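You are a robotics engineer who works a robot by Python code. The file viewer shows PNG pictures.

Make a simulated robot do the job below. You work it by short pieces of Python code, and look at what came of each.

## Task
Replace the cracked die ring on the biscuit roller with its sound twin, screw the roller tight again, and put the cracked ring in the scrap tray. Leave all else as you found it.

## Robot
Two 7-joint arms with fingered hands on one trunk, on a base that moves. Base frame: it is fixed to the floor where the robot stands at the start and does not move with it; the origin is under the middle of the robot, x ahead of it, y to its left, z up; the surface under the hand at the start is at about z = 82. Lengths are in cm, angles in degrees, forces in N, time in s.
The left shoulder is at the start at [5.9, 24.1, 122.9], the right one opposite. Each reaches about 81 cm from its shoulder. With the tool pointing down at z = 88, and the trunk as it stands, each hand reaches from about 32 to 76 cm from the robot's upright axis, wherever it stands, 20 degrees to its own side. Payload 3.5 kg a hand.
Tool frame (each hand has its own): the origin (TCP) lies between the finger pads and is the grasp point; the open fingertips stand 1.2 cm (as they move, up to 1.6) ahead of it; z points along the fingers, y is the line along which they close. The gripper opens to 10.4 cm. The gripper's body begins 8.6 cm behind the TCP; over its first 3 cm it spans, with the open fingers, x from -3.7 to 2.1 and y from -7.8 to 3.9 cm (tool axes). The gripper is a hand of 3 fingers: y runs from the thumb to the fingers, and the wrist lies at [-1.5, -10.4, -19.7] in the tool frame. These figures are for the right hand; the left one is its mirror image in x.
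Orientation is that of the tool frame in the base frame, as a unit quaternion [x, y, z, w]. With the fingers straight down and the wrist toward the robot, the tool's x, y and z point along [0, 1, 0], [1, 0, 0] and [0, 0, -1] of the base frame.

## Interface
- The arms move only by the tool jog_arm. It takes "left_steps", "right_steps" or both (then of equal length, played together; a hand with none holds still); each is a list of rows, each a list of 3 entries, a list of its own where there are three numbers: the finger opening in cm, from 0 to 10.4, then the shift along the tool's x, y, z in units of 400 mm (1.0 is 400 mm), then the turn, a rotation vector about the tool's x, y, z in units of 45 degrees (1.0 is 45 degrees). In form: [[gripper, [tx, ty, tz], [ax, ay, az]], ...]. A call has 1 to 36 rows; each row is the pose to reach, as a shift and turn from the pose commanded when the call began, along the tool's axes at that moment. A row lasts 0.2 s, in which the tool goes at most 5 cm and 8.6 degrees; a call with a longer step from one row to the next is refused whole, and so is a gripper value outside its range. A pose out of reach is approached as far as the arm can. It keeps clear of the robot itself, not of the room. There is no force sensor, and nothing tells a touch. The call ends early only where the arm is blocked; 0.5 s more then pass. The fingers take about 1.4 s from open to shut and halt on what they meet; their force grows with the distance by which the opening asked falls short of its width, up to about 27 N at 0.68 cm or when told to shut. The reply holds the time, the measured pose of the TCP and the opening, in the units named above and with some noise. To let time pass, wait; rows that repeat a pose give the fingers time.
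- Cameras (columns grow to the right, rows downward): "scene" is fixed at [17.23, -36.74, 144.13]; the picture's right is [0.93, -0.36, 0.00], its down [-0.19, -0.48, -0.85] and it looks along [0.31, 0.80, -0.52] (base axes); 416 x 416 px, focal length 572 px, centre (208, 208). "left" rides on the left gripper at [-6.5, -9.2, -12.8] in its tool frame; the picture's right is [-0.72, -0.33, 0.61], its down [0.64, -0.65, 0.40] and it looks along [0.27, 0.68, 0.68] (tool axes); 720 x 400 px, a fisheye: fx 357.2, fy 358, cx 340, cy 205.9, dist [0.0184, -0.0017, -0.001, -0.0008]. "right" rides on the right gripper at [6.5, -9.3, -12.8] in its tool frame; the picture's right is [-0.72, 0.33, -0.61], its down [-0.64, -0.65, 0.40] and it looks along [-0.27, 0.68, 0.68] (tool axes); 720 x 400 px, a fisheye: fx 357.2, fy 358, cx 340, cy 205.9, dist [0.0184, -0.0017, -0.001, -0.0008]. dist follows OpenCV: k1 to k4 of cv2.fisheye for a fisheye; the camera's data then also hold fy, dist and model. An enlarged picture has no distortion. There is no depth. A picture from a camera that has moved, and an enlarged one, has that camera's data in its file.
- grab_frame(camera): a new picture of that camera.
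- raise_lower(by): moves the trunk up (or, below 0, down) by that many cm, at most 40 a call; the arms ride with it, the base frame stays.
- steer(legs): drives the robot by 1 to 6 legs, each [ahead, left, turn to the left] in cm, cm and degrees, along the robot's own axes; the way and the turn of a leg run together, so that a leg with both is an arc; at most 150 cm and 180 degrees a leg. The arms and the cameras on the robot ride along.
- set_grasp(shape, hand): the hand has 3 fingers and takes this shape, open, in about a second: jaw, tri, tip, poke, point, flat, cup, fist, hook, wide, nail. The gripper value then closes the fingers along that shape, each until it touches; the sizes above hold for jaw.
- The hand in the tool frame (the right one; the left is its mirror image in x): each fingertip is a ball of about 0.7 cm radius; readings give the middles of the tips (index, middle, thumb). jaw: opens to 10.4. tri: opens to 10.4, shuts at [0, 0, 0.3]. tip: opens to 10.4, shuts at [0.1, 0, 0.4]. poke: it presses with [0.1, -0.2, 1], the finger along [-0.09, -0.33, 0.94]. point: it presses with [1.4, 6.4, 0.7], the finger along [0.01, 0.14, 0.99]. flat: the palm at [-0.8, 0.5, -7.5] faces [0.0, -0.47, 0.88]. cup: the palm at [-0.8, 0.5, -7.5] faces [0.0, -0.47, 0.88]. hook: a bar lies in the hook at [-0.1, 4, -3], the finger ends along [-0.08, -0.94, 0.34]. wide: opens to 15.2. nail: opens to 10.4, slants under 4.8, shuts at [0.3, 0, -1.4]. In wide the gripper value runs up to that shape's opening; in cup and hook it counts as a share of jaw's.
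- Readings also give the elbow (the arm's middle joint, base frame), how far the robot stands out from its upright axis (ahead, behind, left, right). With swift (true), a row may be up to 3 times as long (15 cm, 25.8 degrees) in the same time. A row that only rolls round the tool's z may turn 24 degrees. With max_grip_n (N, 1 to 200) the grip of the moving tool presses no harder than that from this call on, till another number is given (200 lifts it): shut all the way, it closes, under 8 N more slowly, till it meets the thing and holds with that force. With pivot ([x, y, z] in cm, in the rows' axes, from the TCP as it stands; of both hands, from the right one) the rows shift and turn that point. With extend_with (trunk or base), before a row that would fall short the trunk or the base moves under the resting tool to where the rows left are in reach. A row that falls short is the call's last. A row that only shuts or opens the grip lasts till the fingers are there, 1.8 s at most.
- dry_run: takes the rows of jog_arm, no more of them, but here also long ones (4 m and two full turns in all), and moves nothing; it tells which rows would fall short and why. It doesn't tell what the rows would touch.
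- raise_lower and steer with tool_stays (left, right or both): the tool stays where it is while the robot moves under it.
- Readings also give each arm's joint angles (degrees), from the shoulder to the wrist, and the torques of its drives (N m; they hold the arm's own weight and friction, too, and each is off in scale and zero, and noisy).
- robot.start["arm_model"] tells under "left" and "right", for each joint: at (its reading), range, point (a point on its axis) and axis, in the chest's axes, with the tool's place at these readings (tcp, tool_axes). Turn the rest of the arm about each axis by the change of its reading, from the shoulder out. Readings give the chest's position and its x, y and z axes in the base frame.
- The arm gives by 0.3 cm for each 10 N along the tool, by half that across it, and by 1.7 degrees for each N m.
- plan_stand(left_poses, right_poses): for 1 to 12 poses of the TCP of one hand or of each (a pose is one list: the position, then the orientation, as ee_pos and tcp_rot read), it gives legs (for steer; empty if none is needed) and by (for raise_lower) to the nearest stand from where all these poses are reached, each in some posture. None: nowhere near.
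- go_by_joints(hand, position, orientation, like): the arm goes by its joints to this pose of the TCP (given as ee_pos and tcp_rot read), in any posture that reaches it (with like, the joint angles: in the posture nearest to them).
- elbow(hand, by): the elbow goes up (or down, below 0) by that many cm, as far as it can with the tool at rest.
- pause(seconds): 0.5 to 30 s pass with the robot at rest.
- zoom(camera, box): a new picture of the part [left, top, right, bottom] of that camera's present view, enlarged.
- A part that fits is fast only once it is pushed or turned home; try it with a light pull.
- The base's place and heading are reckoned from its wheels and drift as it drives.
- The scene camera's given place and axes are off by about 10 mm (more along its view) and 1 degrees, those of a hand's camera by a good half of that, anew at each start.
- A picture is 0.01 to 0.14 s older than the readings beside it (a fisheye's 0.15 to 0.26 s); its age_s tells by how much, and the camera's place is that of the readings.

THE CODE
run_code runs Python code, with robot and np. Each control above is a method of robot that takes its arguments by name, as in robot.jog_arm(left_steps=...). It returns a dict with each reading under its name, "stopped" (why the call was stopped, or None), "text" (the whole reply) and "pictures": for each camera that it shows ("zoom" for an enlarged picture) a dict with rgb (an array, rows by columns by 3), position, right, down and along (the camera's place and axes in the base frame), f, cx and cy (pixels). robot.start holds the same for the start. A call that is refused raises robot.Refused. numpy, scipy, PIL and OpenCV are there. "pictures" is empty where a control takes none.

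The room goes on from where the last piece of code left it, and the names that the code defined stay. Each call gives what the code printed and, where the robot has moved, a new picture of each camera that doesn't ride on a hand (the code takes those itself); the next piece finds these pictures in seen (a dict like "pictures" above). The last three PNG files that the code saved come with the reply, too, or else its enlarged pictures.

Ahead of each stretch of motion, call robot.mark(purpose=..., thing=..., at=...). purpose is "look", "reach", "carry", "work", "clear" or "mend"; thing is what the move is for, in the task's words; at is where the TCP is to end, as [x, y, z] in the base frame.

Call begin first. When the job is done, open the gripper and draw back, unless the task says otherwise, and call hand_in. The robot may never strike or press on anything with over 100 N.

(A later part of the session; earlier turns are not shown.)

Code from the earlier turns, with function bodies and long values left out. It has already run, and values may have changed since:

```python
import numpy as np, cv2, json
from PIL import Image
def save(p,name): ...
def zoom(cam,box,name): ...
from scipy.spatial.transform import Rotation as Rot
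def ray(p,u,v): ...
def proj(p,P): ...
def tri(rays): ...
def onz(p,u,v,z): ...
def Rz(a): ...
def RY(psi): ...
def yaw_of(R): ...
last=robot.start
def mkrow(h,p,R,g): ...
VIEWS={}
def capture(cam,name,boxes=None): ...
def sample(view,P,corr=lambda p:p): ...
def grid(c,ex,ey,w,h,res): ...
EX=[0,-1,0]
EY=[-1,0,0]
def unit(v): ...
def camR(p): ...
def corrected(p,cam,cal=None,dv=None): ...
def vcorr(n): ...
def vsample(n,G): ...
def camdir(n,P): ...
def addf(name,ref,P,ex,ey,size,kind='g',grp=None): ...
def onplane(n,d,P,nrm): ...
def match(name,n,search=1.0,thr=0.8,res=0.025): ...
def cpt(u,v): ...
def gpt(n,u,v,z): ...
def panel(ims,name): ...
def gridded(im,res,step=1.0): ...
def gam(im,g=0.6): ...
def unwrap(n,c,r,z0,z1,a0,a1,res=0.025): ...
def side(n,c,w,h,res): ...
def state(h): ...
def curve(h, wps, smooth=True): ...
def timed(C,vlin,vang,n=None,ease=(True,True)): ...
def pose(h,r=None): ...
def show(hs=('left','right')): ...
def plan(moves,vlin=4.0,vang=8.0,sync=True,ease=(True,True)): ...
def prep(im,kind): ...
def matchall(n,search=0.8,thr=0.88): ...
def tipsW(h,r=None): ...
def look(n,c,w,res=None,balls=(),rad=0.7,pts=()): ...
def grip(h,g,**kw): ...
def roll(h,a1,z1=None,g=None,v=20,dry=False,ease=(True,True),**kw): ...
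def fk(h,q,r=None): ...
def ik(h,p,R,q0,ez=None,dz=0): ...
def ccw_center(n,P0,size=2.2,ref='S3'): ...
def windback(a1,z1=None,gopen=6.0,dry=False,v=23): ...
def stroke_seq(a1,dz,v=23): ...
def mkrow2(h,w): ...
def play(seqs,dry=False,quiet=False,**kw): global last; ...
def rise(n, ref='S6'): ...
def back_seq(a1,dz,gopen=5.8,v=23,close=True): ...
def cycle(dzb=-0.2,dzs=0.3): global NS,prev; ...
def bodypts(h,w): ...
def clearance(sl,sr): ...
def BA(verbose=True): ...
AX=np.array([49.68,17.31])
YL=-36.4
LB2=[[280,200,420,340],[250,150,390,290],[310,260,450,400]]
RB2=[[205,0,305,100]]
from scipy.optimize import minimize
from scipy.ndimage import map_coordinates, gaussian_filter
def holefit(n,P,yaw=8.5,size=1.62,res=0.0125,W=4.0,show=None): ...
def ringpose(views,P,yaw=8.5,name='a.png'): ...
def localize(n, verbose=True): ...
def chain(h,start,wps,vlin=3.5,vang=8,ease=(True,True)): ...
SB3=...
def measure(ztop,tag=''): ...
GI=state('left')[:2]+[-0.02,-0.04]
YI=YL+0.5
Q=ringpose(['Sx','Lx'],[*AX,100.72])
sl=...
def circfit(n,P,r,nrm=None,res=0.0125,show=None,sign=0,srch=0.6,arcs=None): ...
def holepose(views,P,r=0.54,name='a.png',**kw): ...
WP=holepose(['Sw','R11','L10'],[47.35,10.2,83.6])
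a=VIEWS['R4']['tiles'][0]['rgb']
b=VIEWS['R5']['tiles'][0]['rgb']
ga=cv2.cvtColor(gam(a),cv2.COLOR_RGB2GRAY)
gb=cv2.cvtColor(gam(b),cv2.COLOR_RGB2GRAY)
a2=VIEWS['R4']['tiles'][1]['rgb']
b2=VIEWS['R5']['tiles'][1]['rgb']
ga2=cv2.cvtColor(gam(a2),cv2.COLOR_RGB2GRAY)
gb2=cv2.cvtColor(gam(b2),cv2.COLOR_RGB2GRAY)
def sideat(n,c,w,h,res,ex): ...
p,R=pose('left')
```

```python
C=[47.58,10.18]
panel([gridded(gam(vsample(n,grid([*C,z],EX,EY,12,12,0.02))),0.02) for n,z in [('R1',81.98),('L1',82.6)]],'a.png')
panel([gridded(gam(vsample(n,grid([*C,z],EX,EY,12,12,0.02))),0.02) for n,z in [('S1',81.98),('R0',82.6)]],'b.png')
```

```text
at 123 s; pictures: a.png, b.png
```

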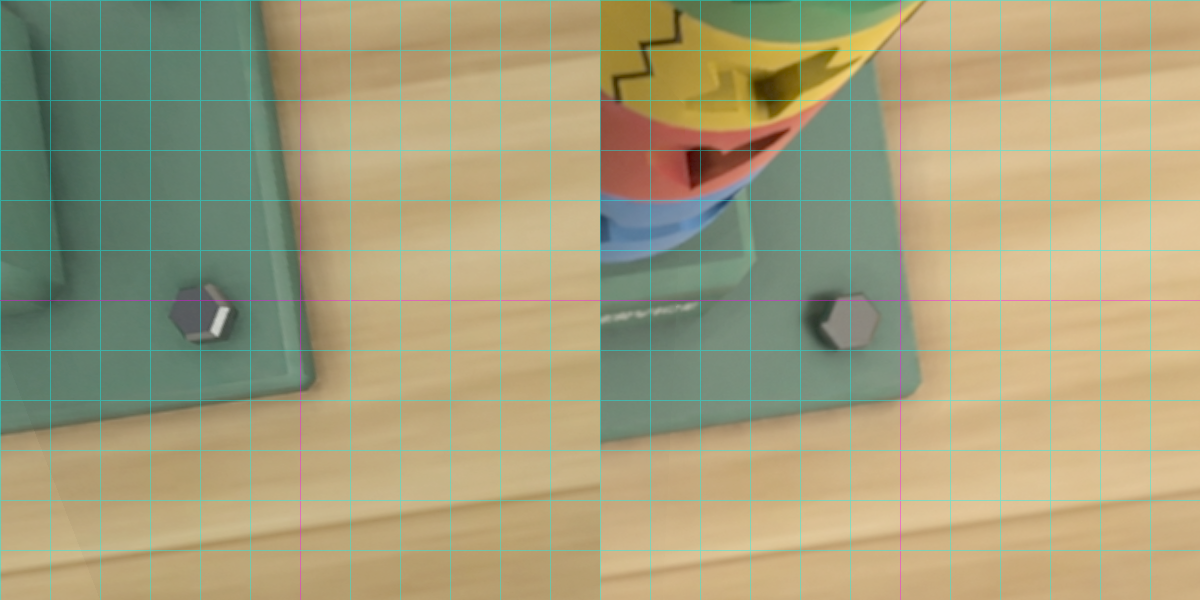

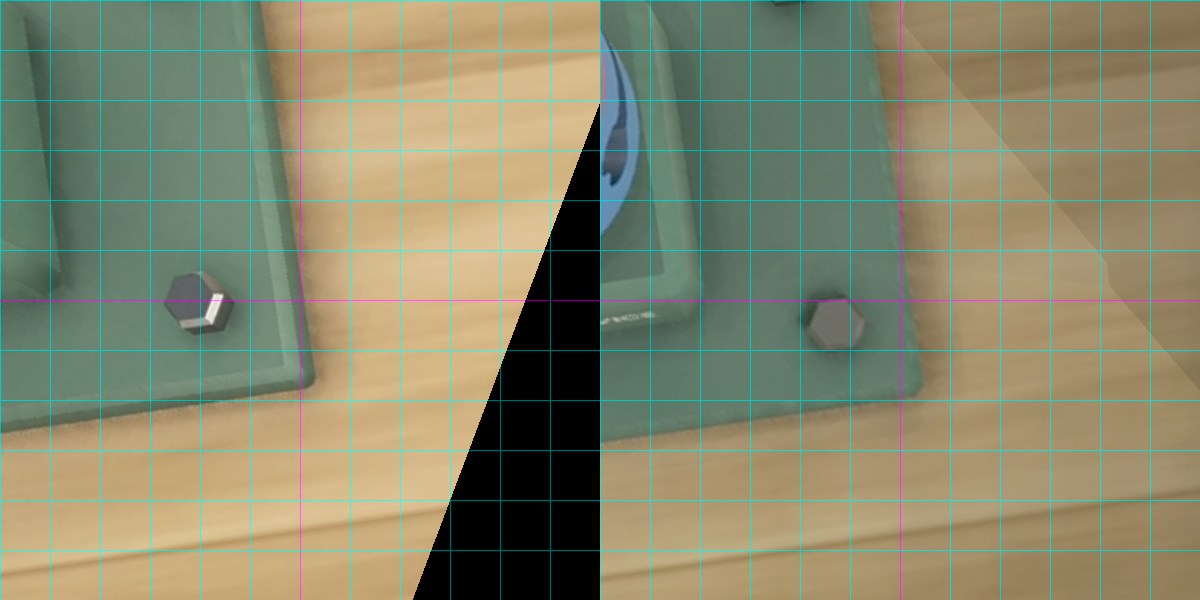

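```python
YW=-25.0; xt=RY(YW)[:,0][:2]; yt=RY(YW)[:,1][:2]
WT=WP[:2]-0.15*xt+0.05*yt
w0=state('left'); w0[4]=7.4
sl=[w0]+chain('left',w0,[[47.4,13.9,98.0,-35,7.4],[46.0,9.6,96,-29,7.4],[46.8,8.8,89.5,YW,7.4],[*(WT-0.3*xt),86.0,YW,7.2]],2.6)
print(np.array(sl))
if play({'left':sl},dry=True):
    robot.mark(purpose='mend',thing='washer (pick it up from the base plate)',at=[*WT,83.3])
    play({'left':sl})
    capture('left','Lx',LB2);capture('scene','Sx',[[235,310,340,415],[225,220,345,340]]);capture('right','Rx',[[140,90,260,210],[140,0,300,160]])
    T=tipsW('left')
    Q=holepose(['Sx','Lx'],WP,name='c.png')
    panel([look('Sx',[*WT,85],13,balls=T),look('Lx',WP,11,balls=T),look('Rx',[*WT,85],13,balls=T)],'a.png')
    panel([look('Sx',[48,13,94],24,0.04),look('Rx',[48,13,94],24,0.04)],'b.png')
```

```text
[[ 49.74  17.08  97.86 -35.9    7.4 ]
 [ 49.11  16.39  97.93 -35.84   7.4 ]
 [ 47.97  14.91  98.   -35.42   7.4 ]
 [ 46.96  12.82  97.85 -34.13   7.4 ]
 [ 46.27  10.75  97.03 -31.32   7.4 ]
 [ 46.03   9.39  95.29 -28.13   7.4 ]
 [ 46.29   9.01  93.   -26.27   7.4 ]
 [ 46.62   8.83  90.69 -25.19   7.4 ]
 [ 46.98   8.92  88.39 -25.     7.37]
 [ 47.29   9.44  86.74 -25.     7.26]
 [ 47.43   9.75  86.   -25.     7.2 ]]
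11 rows: every row is in reach
t 126.3 base [-0.03, -0.21, -0.2] chest [4.3, 0.08, 121.97]
left pos [47.37  9.78 86.  ] err [-0.06  0.03 -0.  ] yaw -25.1 roterr [ 0.13  0.22 -0.07] gap 7.27 
   tips [[-0.61, 4.2, 0.39], [1.13, 4.41, 0.46], [0.0, -4.43, 0.3]] 
   q [85.9, 38.0, -108.5, 112.6, 34.3, -53.5, 72.3] tq [9.23, 0.18, 5.56, 0.42, -0.34, 0.3, 0.07] elbow [30.94, 40.41, 115.96]
Lx 3 tiles 4.8 s [0. 0. 0.] [36.33  7.78 98.95]
Sx 2 tiles 2.5 s [0. 0. 0.] [ 17.23 -36.74 144.13]
Rx 2 tiles 3.3 s [0. 0. 0.] [ 36.45 -15.49 121.62]
   Sx [47.58 10.18 83.56] r 0.536 score 0.99
   Lx [47.3  10.26 83.56] r 0.532 score 1.0
   tri [47.62 10.33 83.27] [0.1 0.1]
at 126 s; pictures: scene, c.png, a.png, b.png
```

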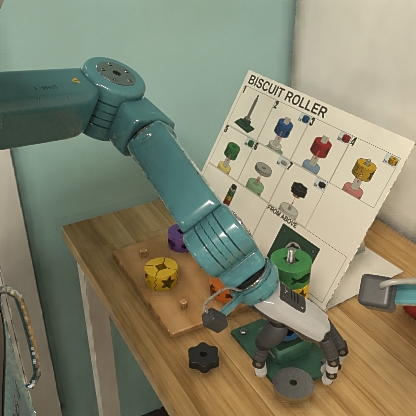

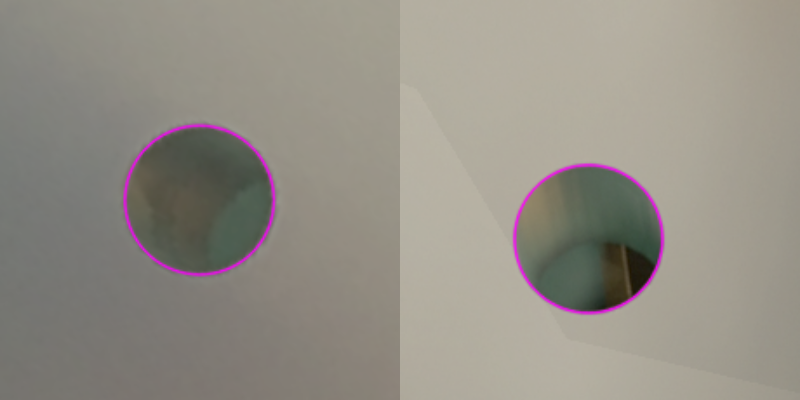

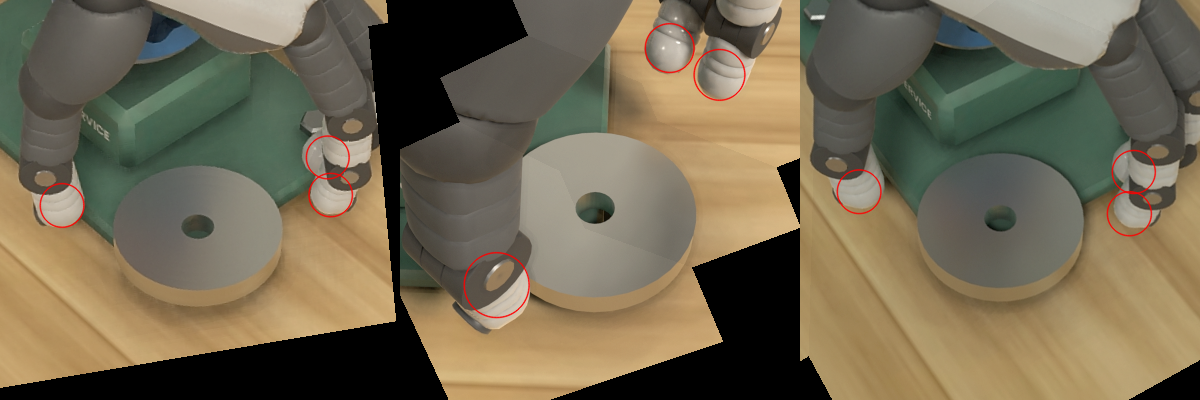

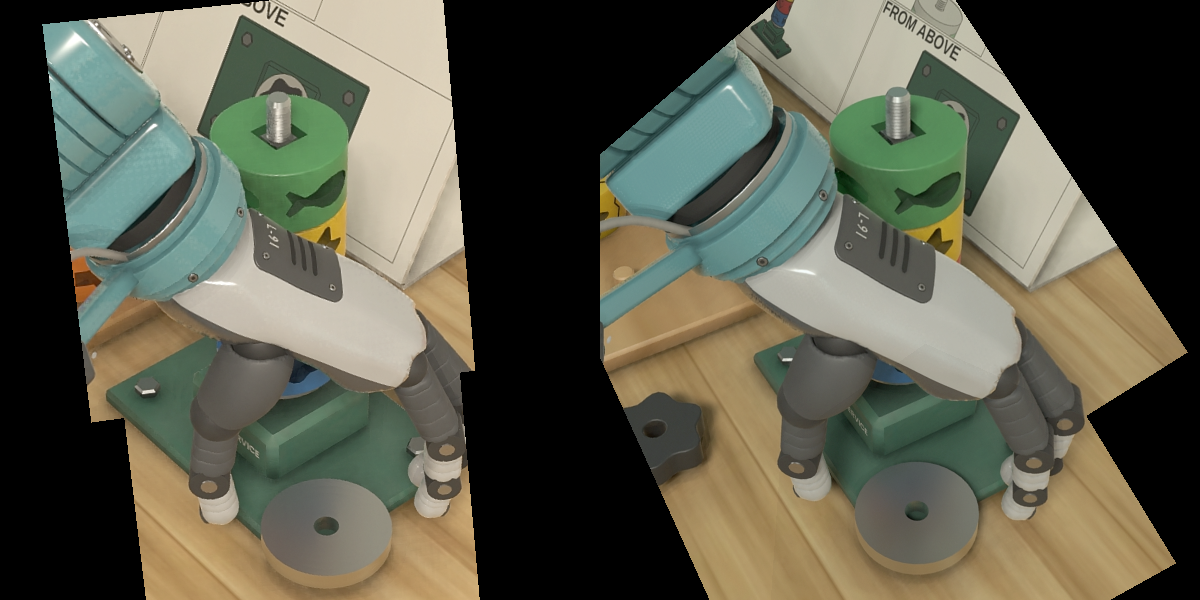

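```python
def disc_in_hand(n,P,R_true=2.787,arcs=None,h='left',name='a.png'):
    ims=[]; c,rr,sc=circfit(n,P,R_true,show=ims,srch=0.45,arcs=arcs); c2,r2,s2=circfit(n,c,0.537,show=ims,srch=0.2)
    panel(ims,name)
    v=vcorr(n)(VIEWS[n]['full']); o=v['position']; Q=o+(c-o)*R_true/rr
    # express in tool axes through the camera's fixed mount
    Cm=np.array([-6.5,-9.2,-12.8]); Rm=camR(dict(right=np.array([-0.7194,-0.3246,0.6141]),down=np.array([0.6403,-0.6526,0.4052]),along=np.array([0.2692,0.6847,0.6773])))
    raw=VIEWS[n]['full']; q=camR(raw).T@(Q-raw['position']); t=Cm+Rm@q
    print('  r',round(rr,3),'score',round(sc,2),'hole',c2-c,round(r2,3),'world',Q,'tool',t); return Q,t
print(RY(0).T@(VIEWS['L0']['full']['position']-np.array(robot.start['left_ee_pos'])))
Q,t=disc_in_hand('Lx',[47.3,10.26,83.56],arcs=np.r_[np.arange(-175,40,3.)])
```

```text
[ -6.47  -9.24 -12.8 ]
  r 2.747 score 0.86 hole [ 0. -0.  0.] 0.533 world [47.45 10.29 83.34] tool [ 0.47 -0.08  2.75]
at 126 s; pictures: a.png
```

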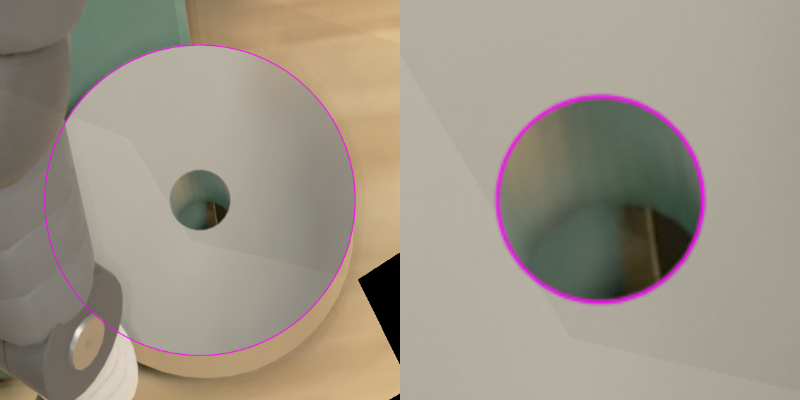

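```python
WG2=state('left')[:2]+0.3*xt-0.02*yt
sl=[[*WG2,z,YW,7.0] for z in (85.3,84.2,83.5,83.18)]
play({'left':sl})
capture('left','Lx',LB2);capture('scene','Sx',[[245,335,345,415]]);capture('right','Rx',[[140,90,260,210]])
T=tipsW('left')
Q,t=disc_in_hand('Lx',[47.5,10.2,83.5],arcs=np.r_[np.arange(-175,40,3.)],name='b.png')
panel([look('Sx',[*WT,83],11,balls=T),look('Lx',WP,11,balls=T),look('Rx',[*WT,83],11,balls=T)],'a.png')
```

```text
t 127.5 base [-0.03, -0.21, -0.2] chest [4.06, 0.05, 121.83]
left pos [47.54 10.03 83.18] err [-0.  0.  0.] yaw -25.1 roterr [ 0.1   0.06 -0.07] gap 6.93 
   tips [[-0.57, 4.18, 0.4], [1.1, 4.08, 0.37], [-0.02, -4.3, 0.34]] 
   q [82.6, 36.9, -109.8, 108.9, 30.3, -50.7, 73.6] tq [8.88, 0.92, 5.05, 0.86, -0.26, 0.16, 0.09] elbow [30.85, 39.9, 114.32]
Lx 3 tiles 6.8 s [0. 0. 0.] [36.53  7.98 96.01]
Sx 1 tiles 0.8 s [0. 0. 0.] [ 17.23 -36.74 144.13]
Rx 1 tiles 2.2 s [0. 0. 0.] [ 36.45 -15.49 121.62]
  r 2.797 score 0.83 hole [0.01 0.02 0.  ] 0.544 world [47.5  10.06 83.54] tool [ 0.01 -0.09 -0.36]
at 127 s; pictures: scene, b.png, a.png
```

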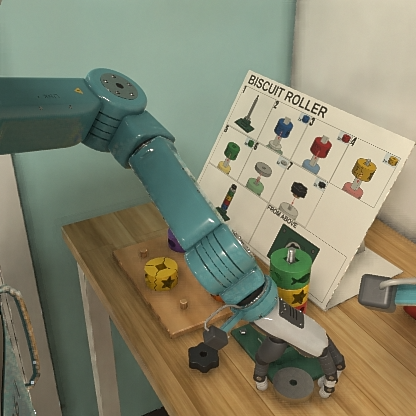

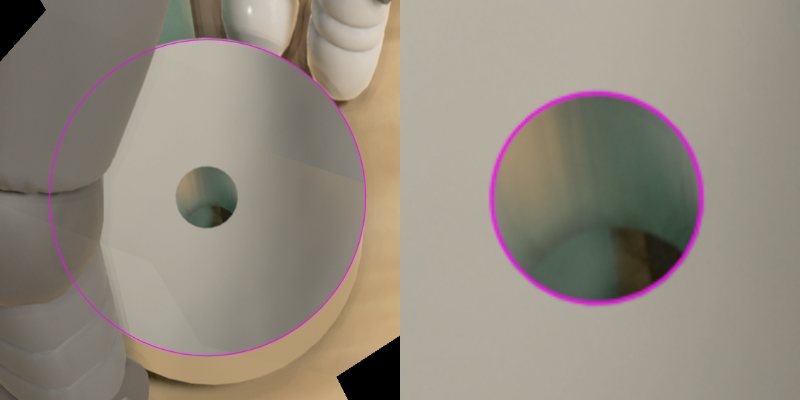

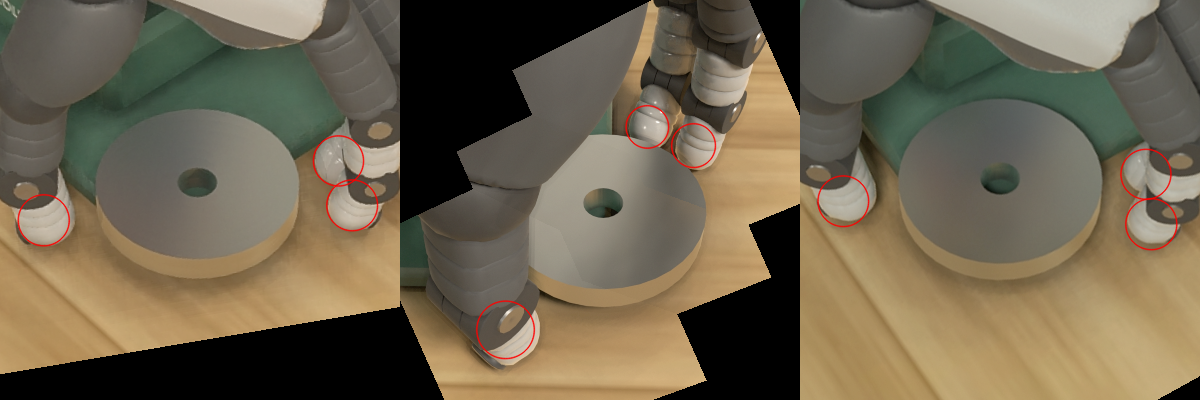

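```python
WG3=WG2-0.14*xt
play({'left':[[*WG3,83.27,YW,6.6],[*WG3,83.27,YW,0]]},max_grip_n=12)
capture('left','Lw0',LB2);Q,t=disc_in_hand('Lw0',[47.5,10.1,83.55],arcs=np.r_[np.arange(-175,40,3.)],name='b.png')
if 4.2<last['left_finger_gap']<5.6:
    play({'left':[[*(WG3-k*xt),z,YW,0] for k,z in ((0,83.5),(0.05,83.9),(0.15,84.3))]})
    capture('left','Lw1',LB2);capture('scene','Sx',[[245,335,345,415]]);capture('right','Rx',[[140,90,260,210]])
    Q,t=disc_in_hand('Lw1',[47.45,10.0,84.55],arcs=np.r_[np.arange(-175,40,3.)],name='b.png')
    T=tipsW('left')
    panel([look('Sx',[*WT,84],9,balls=T),look('Lw1',[*WT,84.5],9,balls=T),look('Rx',[*WT,84],9,balls=T)],'a.png')
```

```text
t 128.5 base [-0.03, -0.21, -0.2] chest [4.07, 0.05, 121.83]
left pos [47.47  9.81 83.17] err [-0.01 -0.09 -0.1 ] yaw -25.0 roterr [ 0.19  0.12 -0.  ] gap 4.98 
   tips [[-0.61, 3.28, 0.37], [1.14, 3.26, 0.42], [-0.03, -3.01, 0.32]] 
   q [82.5, 36.8, -109.7, 109.0, 30.2, -50.8, 73.7] tq [9.06, 0.74, 5.1, 0.81, -0.19, 0.22, 0.04] elbow [31.27, 39.93, 114.44]
Lw0 3 tiles 6.0 s [0. 0. 0.] [36.53  7.99 96.1 ]
  r 2.762 score 0.78 hole [0.02 0.01 0.  ] 0.536 world [47.99 10.07 83.44] tool [ 0.21  0.35 -0.17]
t 129.6 base [-0.03, -0.21, -0.2] chest [4.08, 0.05, 121.83]
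left pos [47.42  9.69 84.4 ] err [-0.   -0.08  0.1 ] yaw -25.1 roterr [ 0.29  0.18 -0.07] gap 4.89 
   tips [[-0.61, 3.28, 0.37], [1.14, 3.26, 0.42], [-0.03, -3.01, 0.32]] 
   q [83.7, 37.0, -109.2, 110.4, 31.8, -52.2, 73.3] tq [9.9, 0.93, 5.89, 0.69, -0.38, 0.34, 0.02] elbow [31.02, 40.13, 114.93]
Lw1 3 tiles 6.5 s [0. 0. 0.] [36.38  7.66 97.19]
Sx 1 tiles 0.9 s [0. 0. 0.] [ 17.23 -36.74 144.13]
Rx 1 tiles 2.5 s [0. 0. 0.] [ 36.46 -15.5  121.62]
  r 2.778 score 0.8 hole [0.02 0.01 0.  ] 0.54 world [47.73  9.8  84.51] tool [ 0.21  0.24 -0.15]
at 130 s; pictures: scene, b.png, a.png
```

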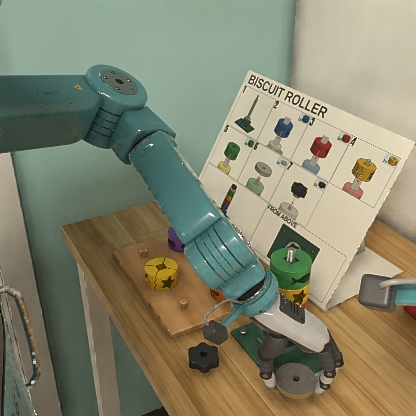

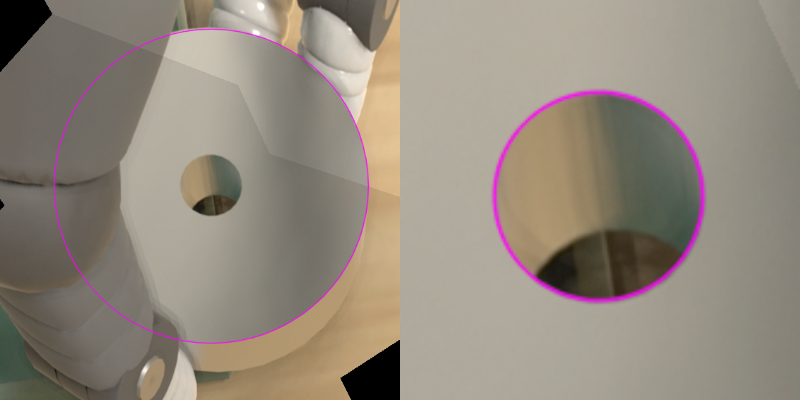

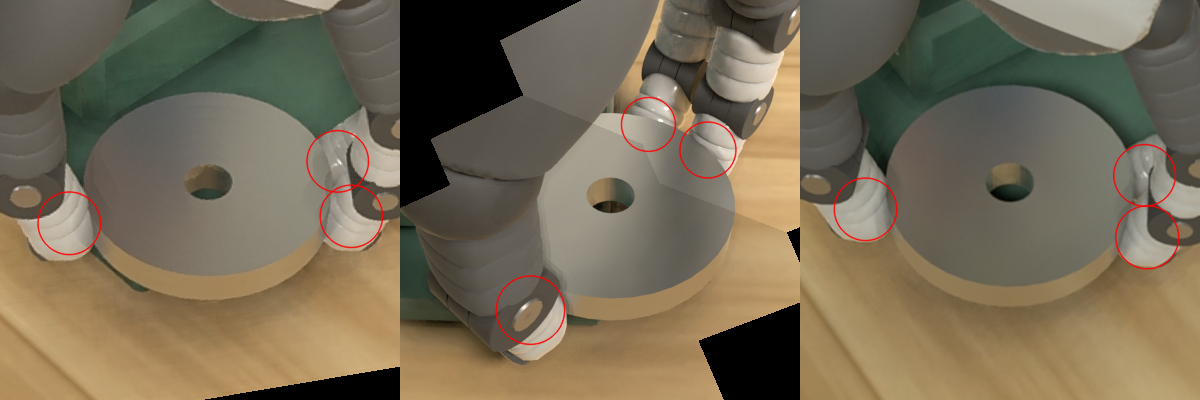

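```python
last=robot.pause(seconds=2); show(['left'])
capture('left','Lw2',LB2)
Q,t=disc_in_hand('Lw2',[47.7,9.8,84.55],arcs=np.r_[np.arange(-175,40,3.)],name='b.png')
def ana(n1,n2,i):
    g=lambda n:cv2.cvtColor(gam(VIEWS[n]['tiles'][i]['rgb']),cv2.COLOR_RGB2GRAY); return np.stack([g(n1),g(n2),g(n2)],2)
panel([ana('Lw1','Lw2',0),ana('Lw1','Lw2',2)],'a.png')
```

```text
t 131.6 base [-0.03, -0.21, -0.2] chest [4.08, 0.05, 121.83]
left pos [47.42  9.71 84.36] err [-0.   -0.06  0.06] yaw -25.1 roterr [ 0.29  0.18 -0.07] gap 4.91 
   tips [[-0.5, 3.18, 0.4], [1.14, 3.26, 0.42], [-0.03, -3.04, 0.36]] 
   q [83.7, 37.1, -109.2, 110.4, 31.7, -52.1, 73.3] tq [10.01, 0.45, 5.94, 0.63, -0.34, 0.28, 0.06] elbow [31.03, 40.03, 114.66]
Lw2 3 tiles 4.7 s [0. 0. 0.] [36.38  7.69 97.15]
  r 2.74 score 0.81 hole [-0.01  0.05  0.  ] 0.541 world [47.86  9.82 84.34] tool [ 0.26  0.36 -0.02]
at 132 s; pictures: scene, b.png, a.png
```

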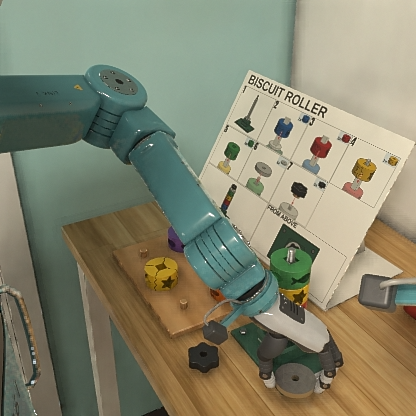

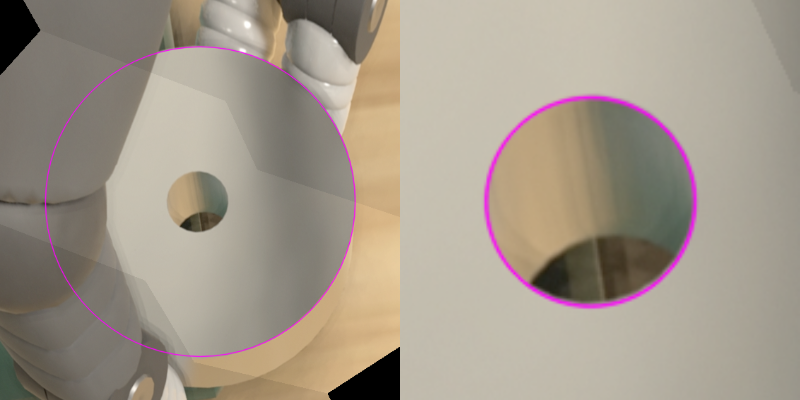

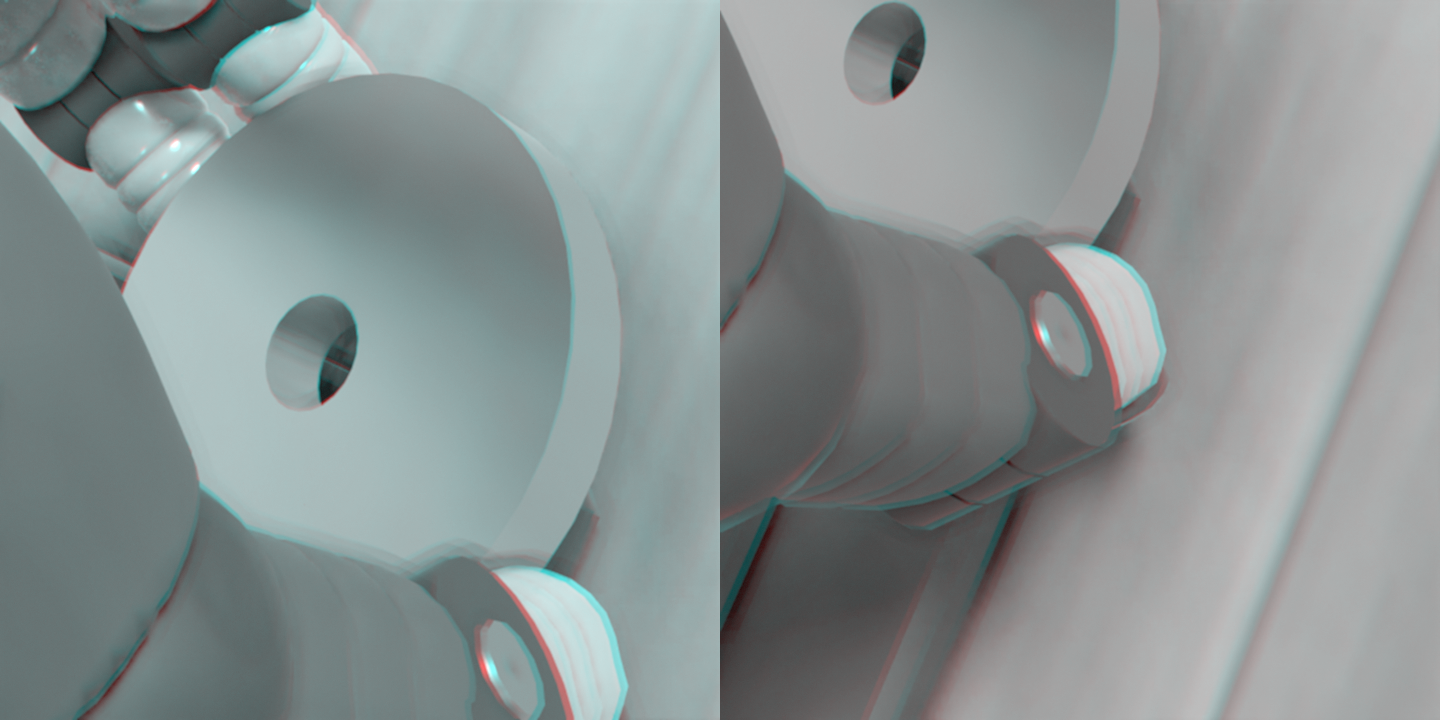

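```python
TW=AX-0.24*xt-0.3*yt+[0.08,0.0]
w0=state('left')
sl=chain('left',w0,[[*(w0[:2]-0.7*xt),88,YW,0],[*(w0[:2]-0.6*xt),97,YW,0],[47.8,11.2,102.0,YW,0],[49.0,15.5,102.9,YW,0],[*TW,102.3,YW,0]],2.0)
print(np.array(sl))
if play({'left':sl},dry=True):
    robot.mark(purpose='carry',thing='washer (back onto the stud)',at=[*TW,99.9])
    play({'left':sl})
    capture('left','Lw3',LB2);capture('scene','Sx',SB3);capture('right','Rx',RB2)
    T=tipsW('left')
    panel([look('Sx',[*AX,101],9,balls=T),look('Lw3',[*AX,102],9,balls=T),look('Rx',[*AX,101],9,balls=T)],'a.png')
    if last['left_finger_gap']>4:
        Q,t=disc_in_hand('Lw3',[*AX,102.35],arcs=np.r_[np.arange(-175,40,3.)],name='b.png')
        Q=holepose(['Sx','Lw3'],[*AX,102.35],name='c.png')
```

```text
[[ 47.34   9.6   85.02 -25.     0.  ]
 [ 47.19   9.28  86.47 -25.     0.  ]
 [ 47.12   9.13  88.33 -25.     0.  ]
 [ 47.13   9.14  90.19 -25.     0.  ]
 [ 47.13   9.15  92.06 -25.     0.  ]
 [ 47.14   9.17  93.92 -25.     0.  ]
 [ 47.16   9.2   95.78 -25.     0.  ]
 [ 47.19   9.27  97.65 -25.     0.  ]
 [ 47.32   9.7   99.46 -25.     0.  ]
 [ 47.56  10.44 101.14 -25.     0.  ]
 [ 47.98  11.8  102.27 -25.     0.  ]
 [ 48.48  13.54 102.71 -25.     0.  ]
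 [ 48.96  15.33 102.9  -25.     0.  ]
 [ 49.26  16.65 102.59 -25.     0.  ]
 [ 49.39  17.22 102.3  -25.     0.  ]]
15 rows: every row is in reach
t 134.9 base [-0.03, -0.21, -0.2] chest [4.26, -0.0, 122.06]
left pos [ 49.42  17.27 102.18] err [ 0.03  0.05 -0.12] yaw -25.1 roterr [ 0.13  0.22 -0.07] gap 4.91 
   tips [[-0.53, 3.31, 0.41], [1.14, 3.26, 0.42], [-0.03, -3.04, 0.36]] 
   q [106.7, 53.8, -101.8, 118.9, 66.5, -57.0, 48.7] tq [9.26, -0.3, 6.56, -0.41, -0.29, 0.47, 0.08] elbow [26.19, 46.76, 124.8]
Lw3 3 tiles 5.5 s [0. 0. 0.] [ 38.46  15.16 115.05]
Sx 2 tiles 1.9 s [0. 0. 0.] [ 17.23 -36.74 144.13]
Rx 1 tiles 3.0 s [0. 0. 0.] [ 36.43 -15.5  121.57]
  r 2.739 score 0.8 hole [-0.    0.07  0.  ] 0.539 world [ 50.05  17.31 102.14] tool [0.34 0.47 0.06]
   Sx [ 49.9   17.74 102.35] r 0.531 score 1.0
   Lw3 [ 49.85  17.35 102.35] r 0.54 score 0.94
   tri [ 49.62  17.31 102.66] [0.03 0.03]
at 135 s; pictures: scene, a.png, b.png, c.png
```

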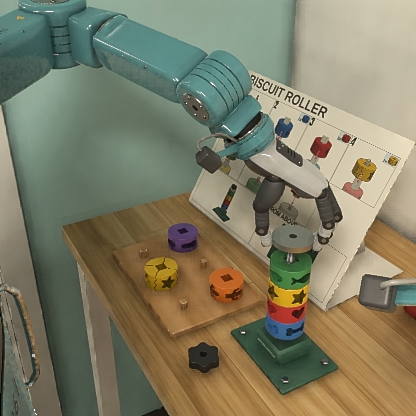

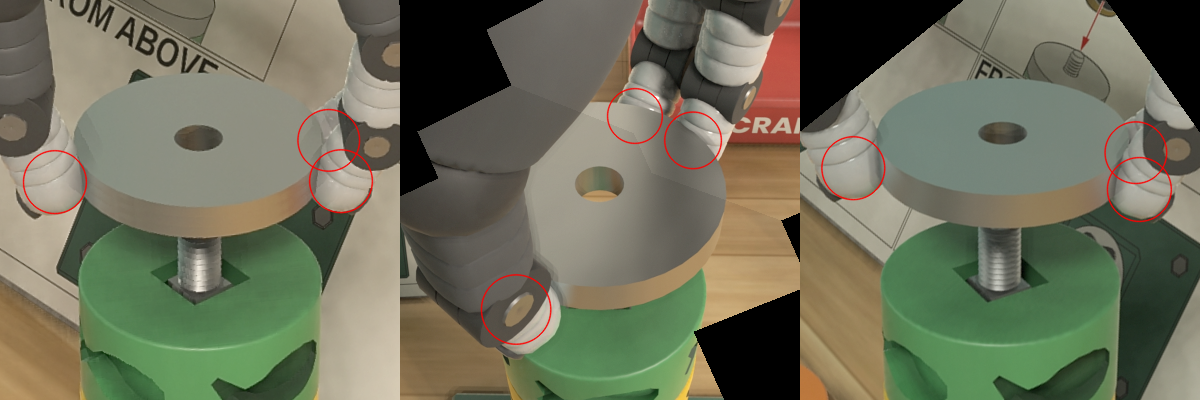

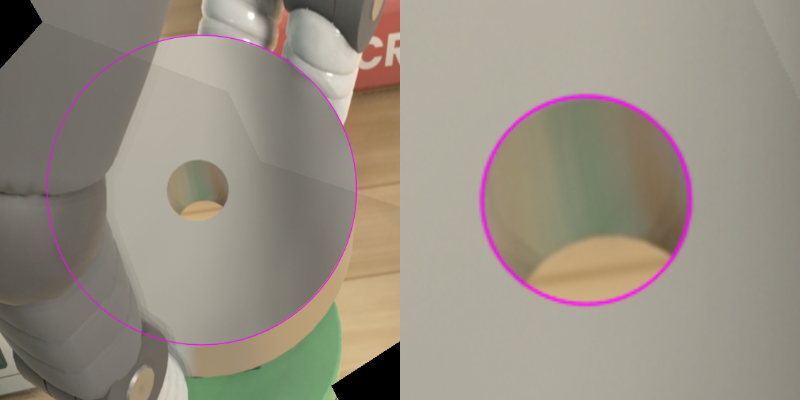

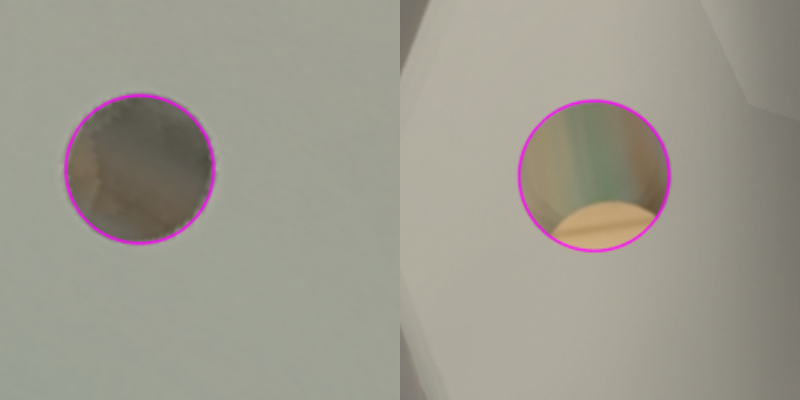

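```python
def raw_img(n,P):
    # pick the tile that holds P best
    best=None
    for t in VIEWS[n]['tiles']:
        tc=vcorr(n)(t); uv=proj(tc,P)[0]; H,W=t['rgb'].shape[:2]; m=min(uv[0],W-uv[0],uv[1],H-uv[1])/W
        if best is None or m>best[0]: best=(m,tc)
    return best[1]
def discfit(views,P,radii=(2.787,0.537),free=('Lw3','Rx'),name='a.png',x0=None):
    tl={n:raw_img(n,P) for n in views}; a=np.radians(np.arange(0,360,3.))
    def pts(x,r):
        R=Rot.from_rotvec(np.radians([x[3],x[4],0])).as_matrix(); return x[:3]+r*(np.cos(a)[:,None]*R[:,0]+np.sin(a)[:,None]*R[:,1])
    out={}
    for n in views:
        t=tl[n]; sc=t['f']/np.linalg.norm(P-t['position']); g=np.log(t['rgb'].astype(np.float32)+8)
        def score(x,gs,d):
            s=0
            for r,wt in zip(radii,(1,0.4)):
                f=lambda rr:(lambda uv:np.stack([map_coordinates(gs[...,k],[uv[:,1],uv[:,0]],order=1,mode='nearest') for k in range(3)],1))(proj(t,pts(x,rr)))
                s+=wt*np.tanh(np.linalg.norm(f(r+d)-f(r-d),axis=1)/0.2).mean()
            return -s
        best=None
        for tx,ty in [(0,0),(-4,2),(-4,-2),(-6,3),(-2,4),(3,0)]:
            x=np.r_[P,tx,ty].astype(float)
            for sg,d in [(0.05,0.1),(0.025,0.05),(0.012,0.03)]:
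                gs=gaussian_filter(g,(sg*sc,sg*sc,0)); s=minimize(score,x,args=(gs,d),method='Nelder-Mead',options=dict(initial_simplex=np.vstack([x,x+np.diag([.04,.04,.04,1,1])]),xatol=2e-3,fatol=1e-5)); x=s.x
            if best is None or s.fun<best.fun: best=s
        x=best.x; print('  ',n,x,round(-best.fun,2)); im=gam(t['rgb']).copy()
        for r in radii: cv2.polylines(im,[(proj(t,pts(x,r))*16).astype(np.int32)],True,(255,0,255),1,cv2.LINE_AA,4)
        out[n]=(x,cv2.resize(im,(500,500)))
    panel([o[1] for o in out.values()],name); return {k:v[0] for k,v in out.items()}
capture('scene','Sx',[[258,205,328,275]]);capture('left','Lw3',[[265,185,435,355]]);capture('right','Rx',[[225,0,305,80]])
F=discfit(['Sx','Lw3','Rx'],np.array([49.62,17.31,102.66]))
```

```text
Sx 1 tiles 0.9 s [0. 0. 0.] [ 17.23 -36.74 144.13]
Lw3 1 tiles 1.8 s [0. 0. 0.] [ 38.46  15.16 115.05]
Rx 1 tiles 1.8 s [0. 0. 0.] [ 36.43 -15.5  121.57]
   Sx [ 49.69  17.4  102.61  -0.88   1.05] 1.17
   Lw3 [ 49.83  17.34 102.37  -1.24   0.53] 0.97
   Rx [ 49.68  17.12 102.81  -1.09   0.98] 1.22
at 135 s; pictures: a.png
```

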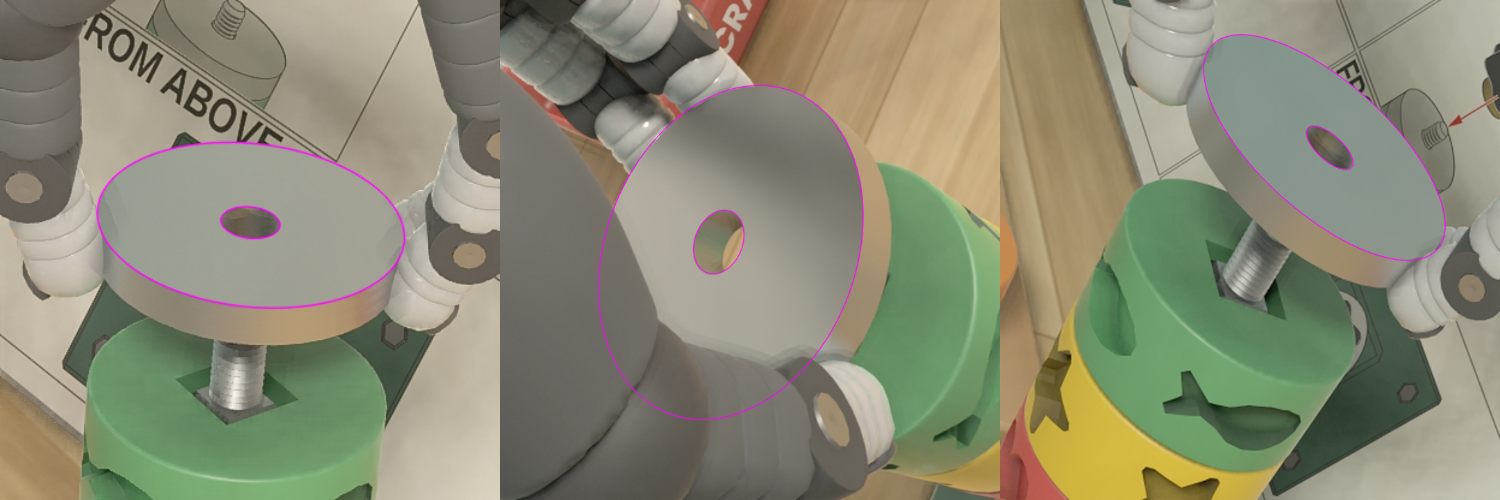

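```python
w=state('left'); TW=w[:2]+[0.04,-0.03]
play({'left':[[*TW,z,YW,0] for z in (101.95,101.5,101.33)]})
capture('scene','Sx',[[258,205,328,275]]+SB3);capture('left','Lw4');capture('right','Rx',[[225,0,305,80],[200,0,340,140],[140,0,280,140],[170,80,310,220],[300,0,440,140]])
localize('Lw4');localize('Rx')
Q=holepose(['Sx','Lw4','Rx'],[*AX,101.68],name='c.png')
ims=[]
for n in ['Lw4','Sx','Rx']:
    print(n,circfit(n,[*AX,101.68],2.787,show=ims,srch=0.3))
panel(ims,'a.png')
panel([look('Lw4',[*AX,101.3],2.5),look('Sx',[*AX,100.7],4),look('Rx',[*AX,100.7],4)],'b.png')
```

```text
t 135.8 base [-0.03, -0.21, -0.2] chest [4.26, -0.0, 122.06]
left pos [ 49.46  17.24 101.35] err [0.03 0.05 0.02] yaw -25.1 roterr [ 0.29  0.18 -0.07] gap 4.91 
   tips [[-0.53, 3.31, 0.41], [1.14, 3.26, 0.42], [-0.03, -3.04, 0.36]] 
   q [105.3, 53.7, -102.2, 118.9, 64.7, -56.3, 49.4] tq [9.06, -0.56, 6.35, -0.72, -0.31, 0.64, 0.09] elbow [26.3, 46.71, 124.23]
Sx 3 tiles 2.1 s [0. 0. 0.] [ 17.23 -36.74 144.13]
Lw4 15 tiles 24.1 s [0. 0. 0.] [ 38.41  15.27 114.06]
Rx 5 tiles 7.6 s [0. 0. 0.] [ 36.42 -15.5  121.59]
Lw4 20 features
Lw4 19 features [ 0.02 -0.01 -0.04 -0.13 -0.08 -0.17] median 0.019
Rx 8 features
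Rx 7 features [-0.13 -0.08  0.05 -0.02  0.05 -0.06] median 0.006
   Sx [ 49.64  17.36 101.68] r 0.53 score 1.0
   Lw4 [ 49.74  17.47 101.68] r 0.539 score 1.0
   Rx [ 49.76  17.6  101.68] r 0.529 score 0.99
   tri [ 49.7   17.46 101.7 ] [0.08 0.02 0.06]
Lw4 (array([ 49.74,  17.42, 101.68]), np.float64(2.744145058003048), np.float64(0.5158563256263733))
Sx (array([ 49.65,  17.37, 101.68]), np.float64(2.749230490782456), np.float64(0.5873965620994568))
Rx (array([ 49.8 ,  17.65, 101.68]), np.float64(2.7813948466406266), np.float64(0.5434753894805908))
at 136 s; pictures: scene, c.png, a.png, b.png
```

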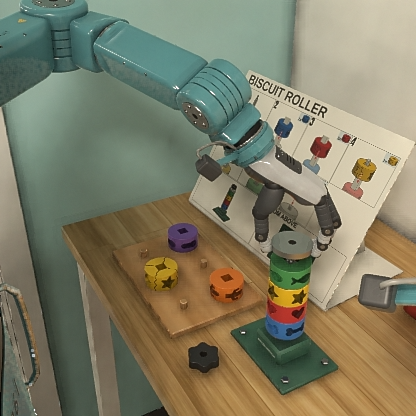

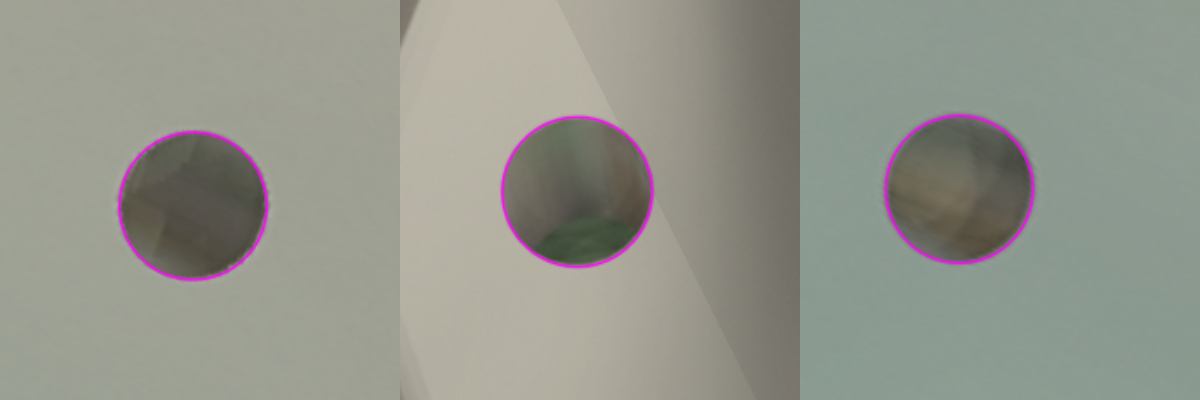

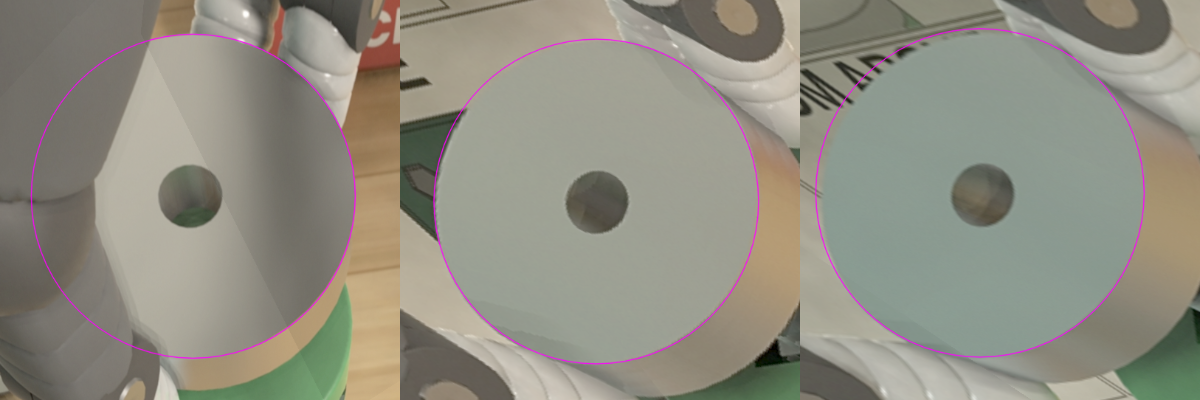

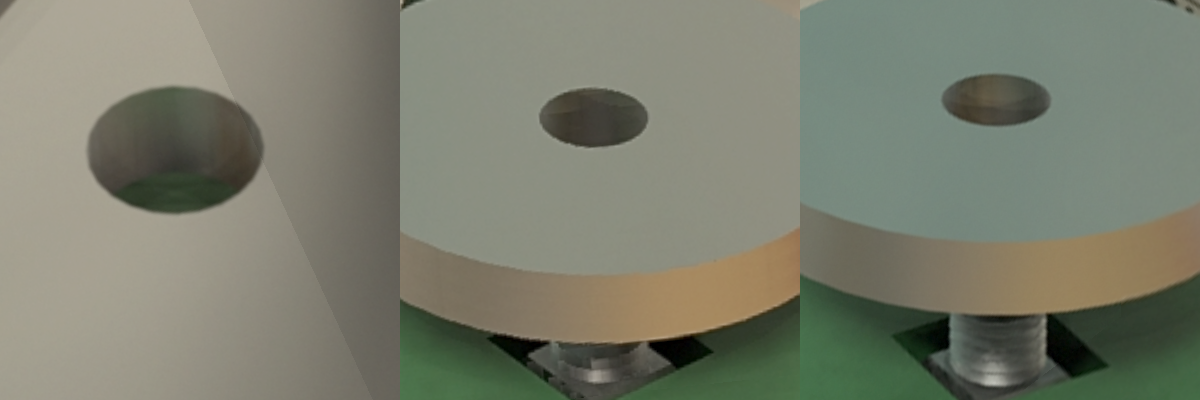

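```python
ims=[]
for n,z in [('Lw4',98.9),('Lw4',95.9),('Sx',98.9),('Rx',98.9)]:
    res=0.0175; im=gam(vsample(n,grid([*AX,z],EX,EY,7,7,res))).copy(); N=im.shape[0]
    cv2.circle(im,(int((N-1)/2*16),)*2,int(2.78/res*16),(255,0,255),1,cv2.LINE_AA,4); ims.append(im)
panel(ims[:2],'a.png');panel(ims[2:],'b.png')
im=Image.open('a.png'); im.resize((im.size[0]*2,im.size[1]*2),Image.LANCZOS).save('a.png')
```

```text
at 136 s; pictures: b.png, a.png
```

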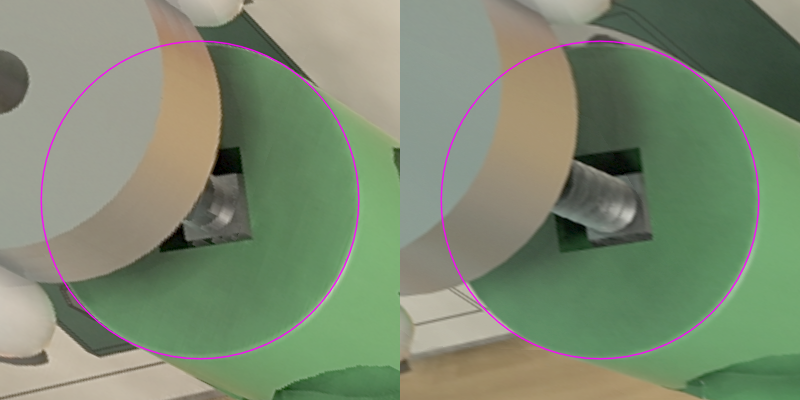

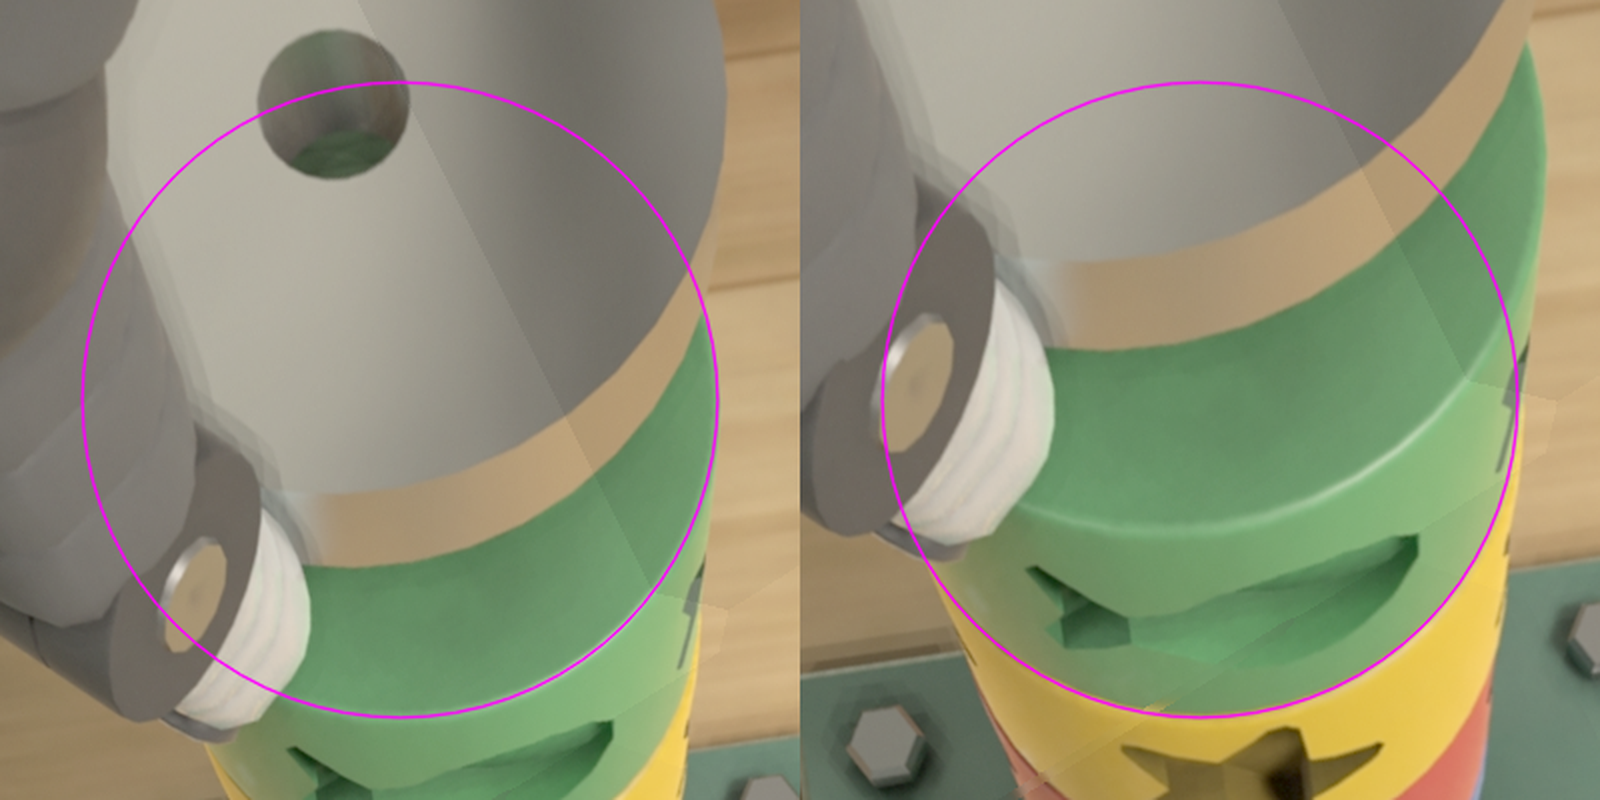

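```python
TW=state('left')[:2]+[-0.03,-0.14]
play({'left':[[*TW,z,YW,0] for z in (101.25,101.0,100.7,100.45)]})
capture('scene','Sx',[[258,210,328,280]]);capture('left','Lx',[[265,185,435,355]]);capture('right','Rx',[[225,0,305,80]])
panel([look('Lx',[*AX,100.7],8),look('Sx',[*AX,100.5],9),look('Rx',[*AX,100.5],9)],'b.png')
```

```text
t 136.8 base [-0.03, -0.21, -0.2] chest [4.25, -0.01, 122.06]
left pos [ 49.27  17.06 100.42] err [-0.13  0.01 -0.03] yaw -25.1 roterr [ 0.29  0.18 -0.07] gap 4.91 
   tips [[-0.53, 3.31, 0.41], [1.14, 3.26, 0.42], [-0.03, -3.04, 0.36]] 
   q [104.2, 53.3, -102.4, 118.9, 63.1, -55.9, 50.4] tq [9.24, -0.29, 6.38, -0.62, -0.32, 0.64, 0.09] elbow [26.34, 46.52, 123.79]
Sx 1 tiles 1.6 s [0. 0. 0.] [ 17.23 -36.74 144.13]
Lx 1 tiles 2.3 s [0. 0. 0.] [ 38.36  15.03 113.32]
Rx 1 tiles 3.1 s [0. 0. 0.] [ 36.42 -15.5  121.58]
at 137 s; pictures: scene, b.png
```

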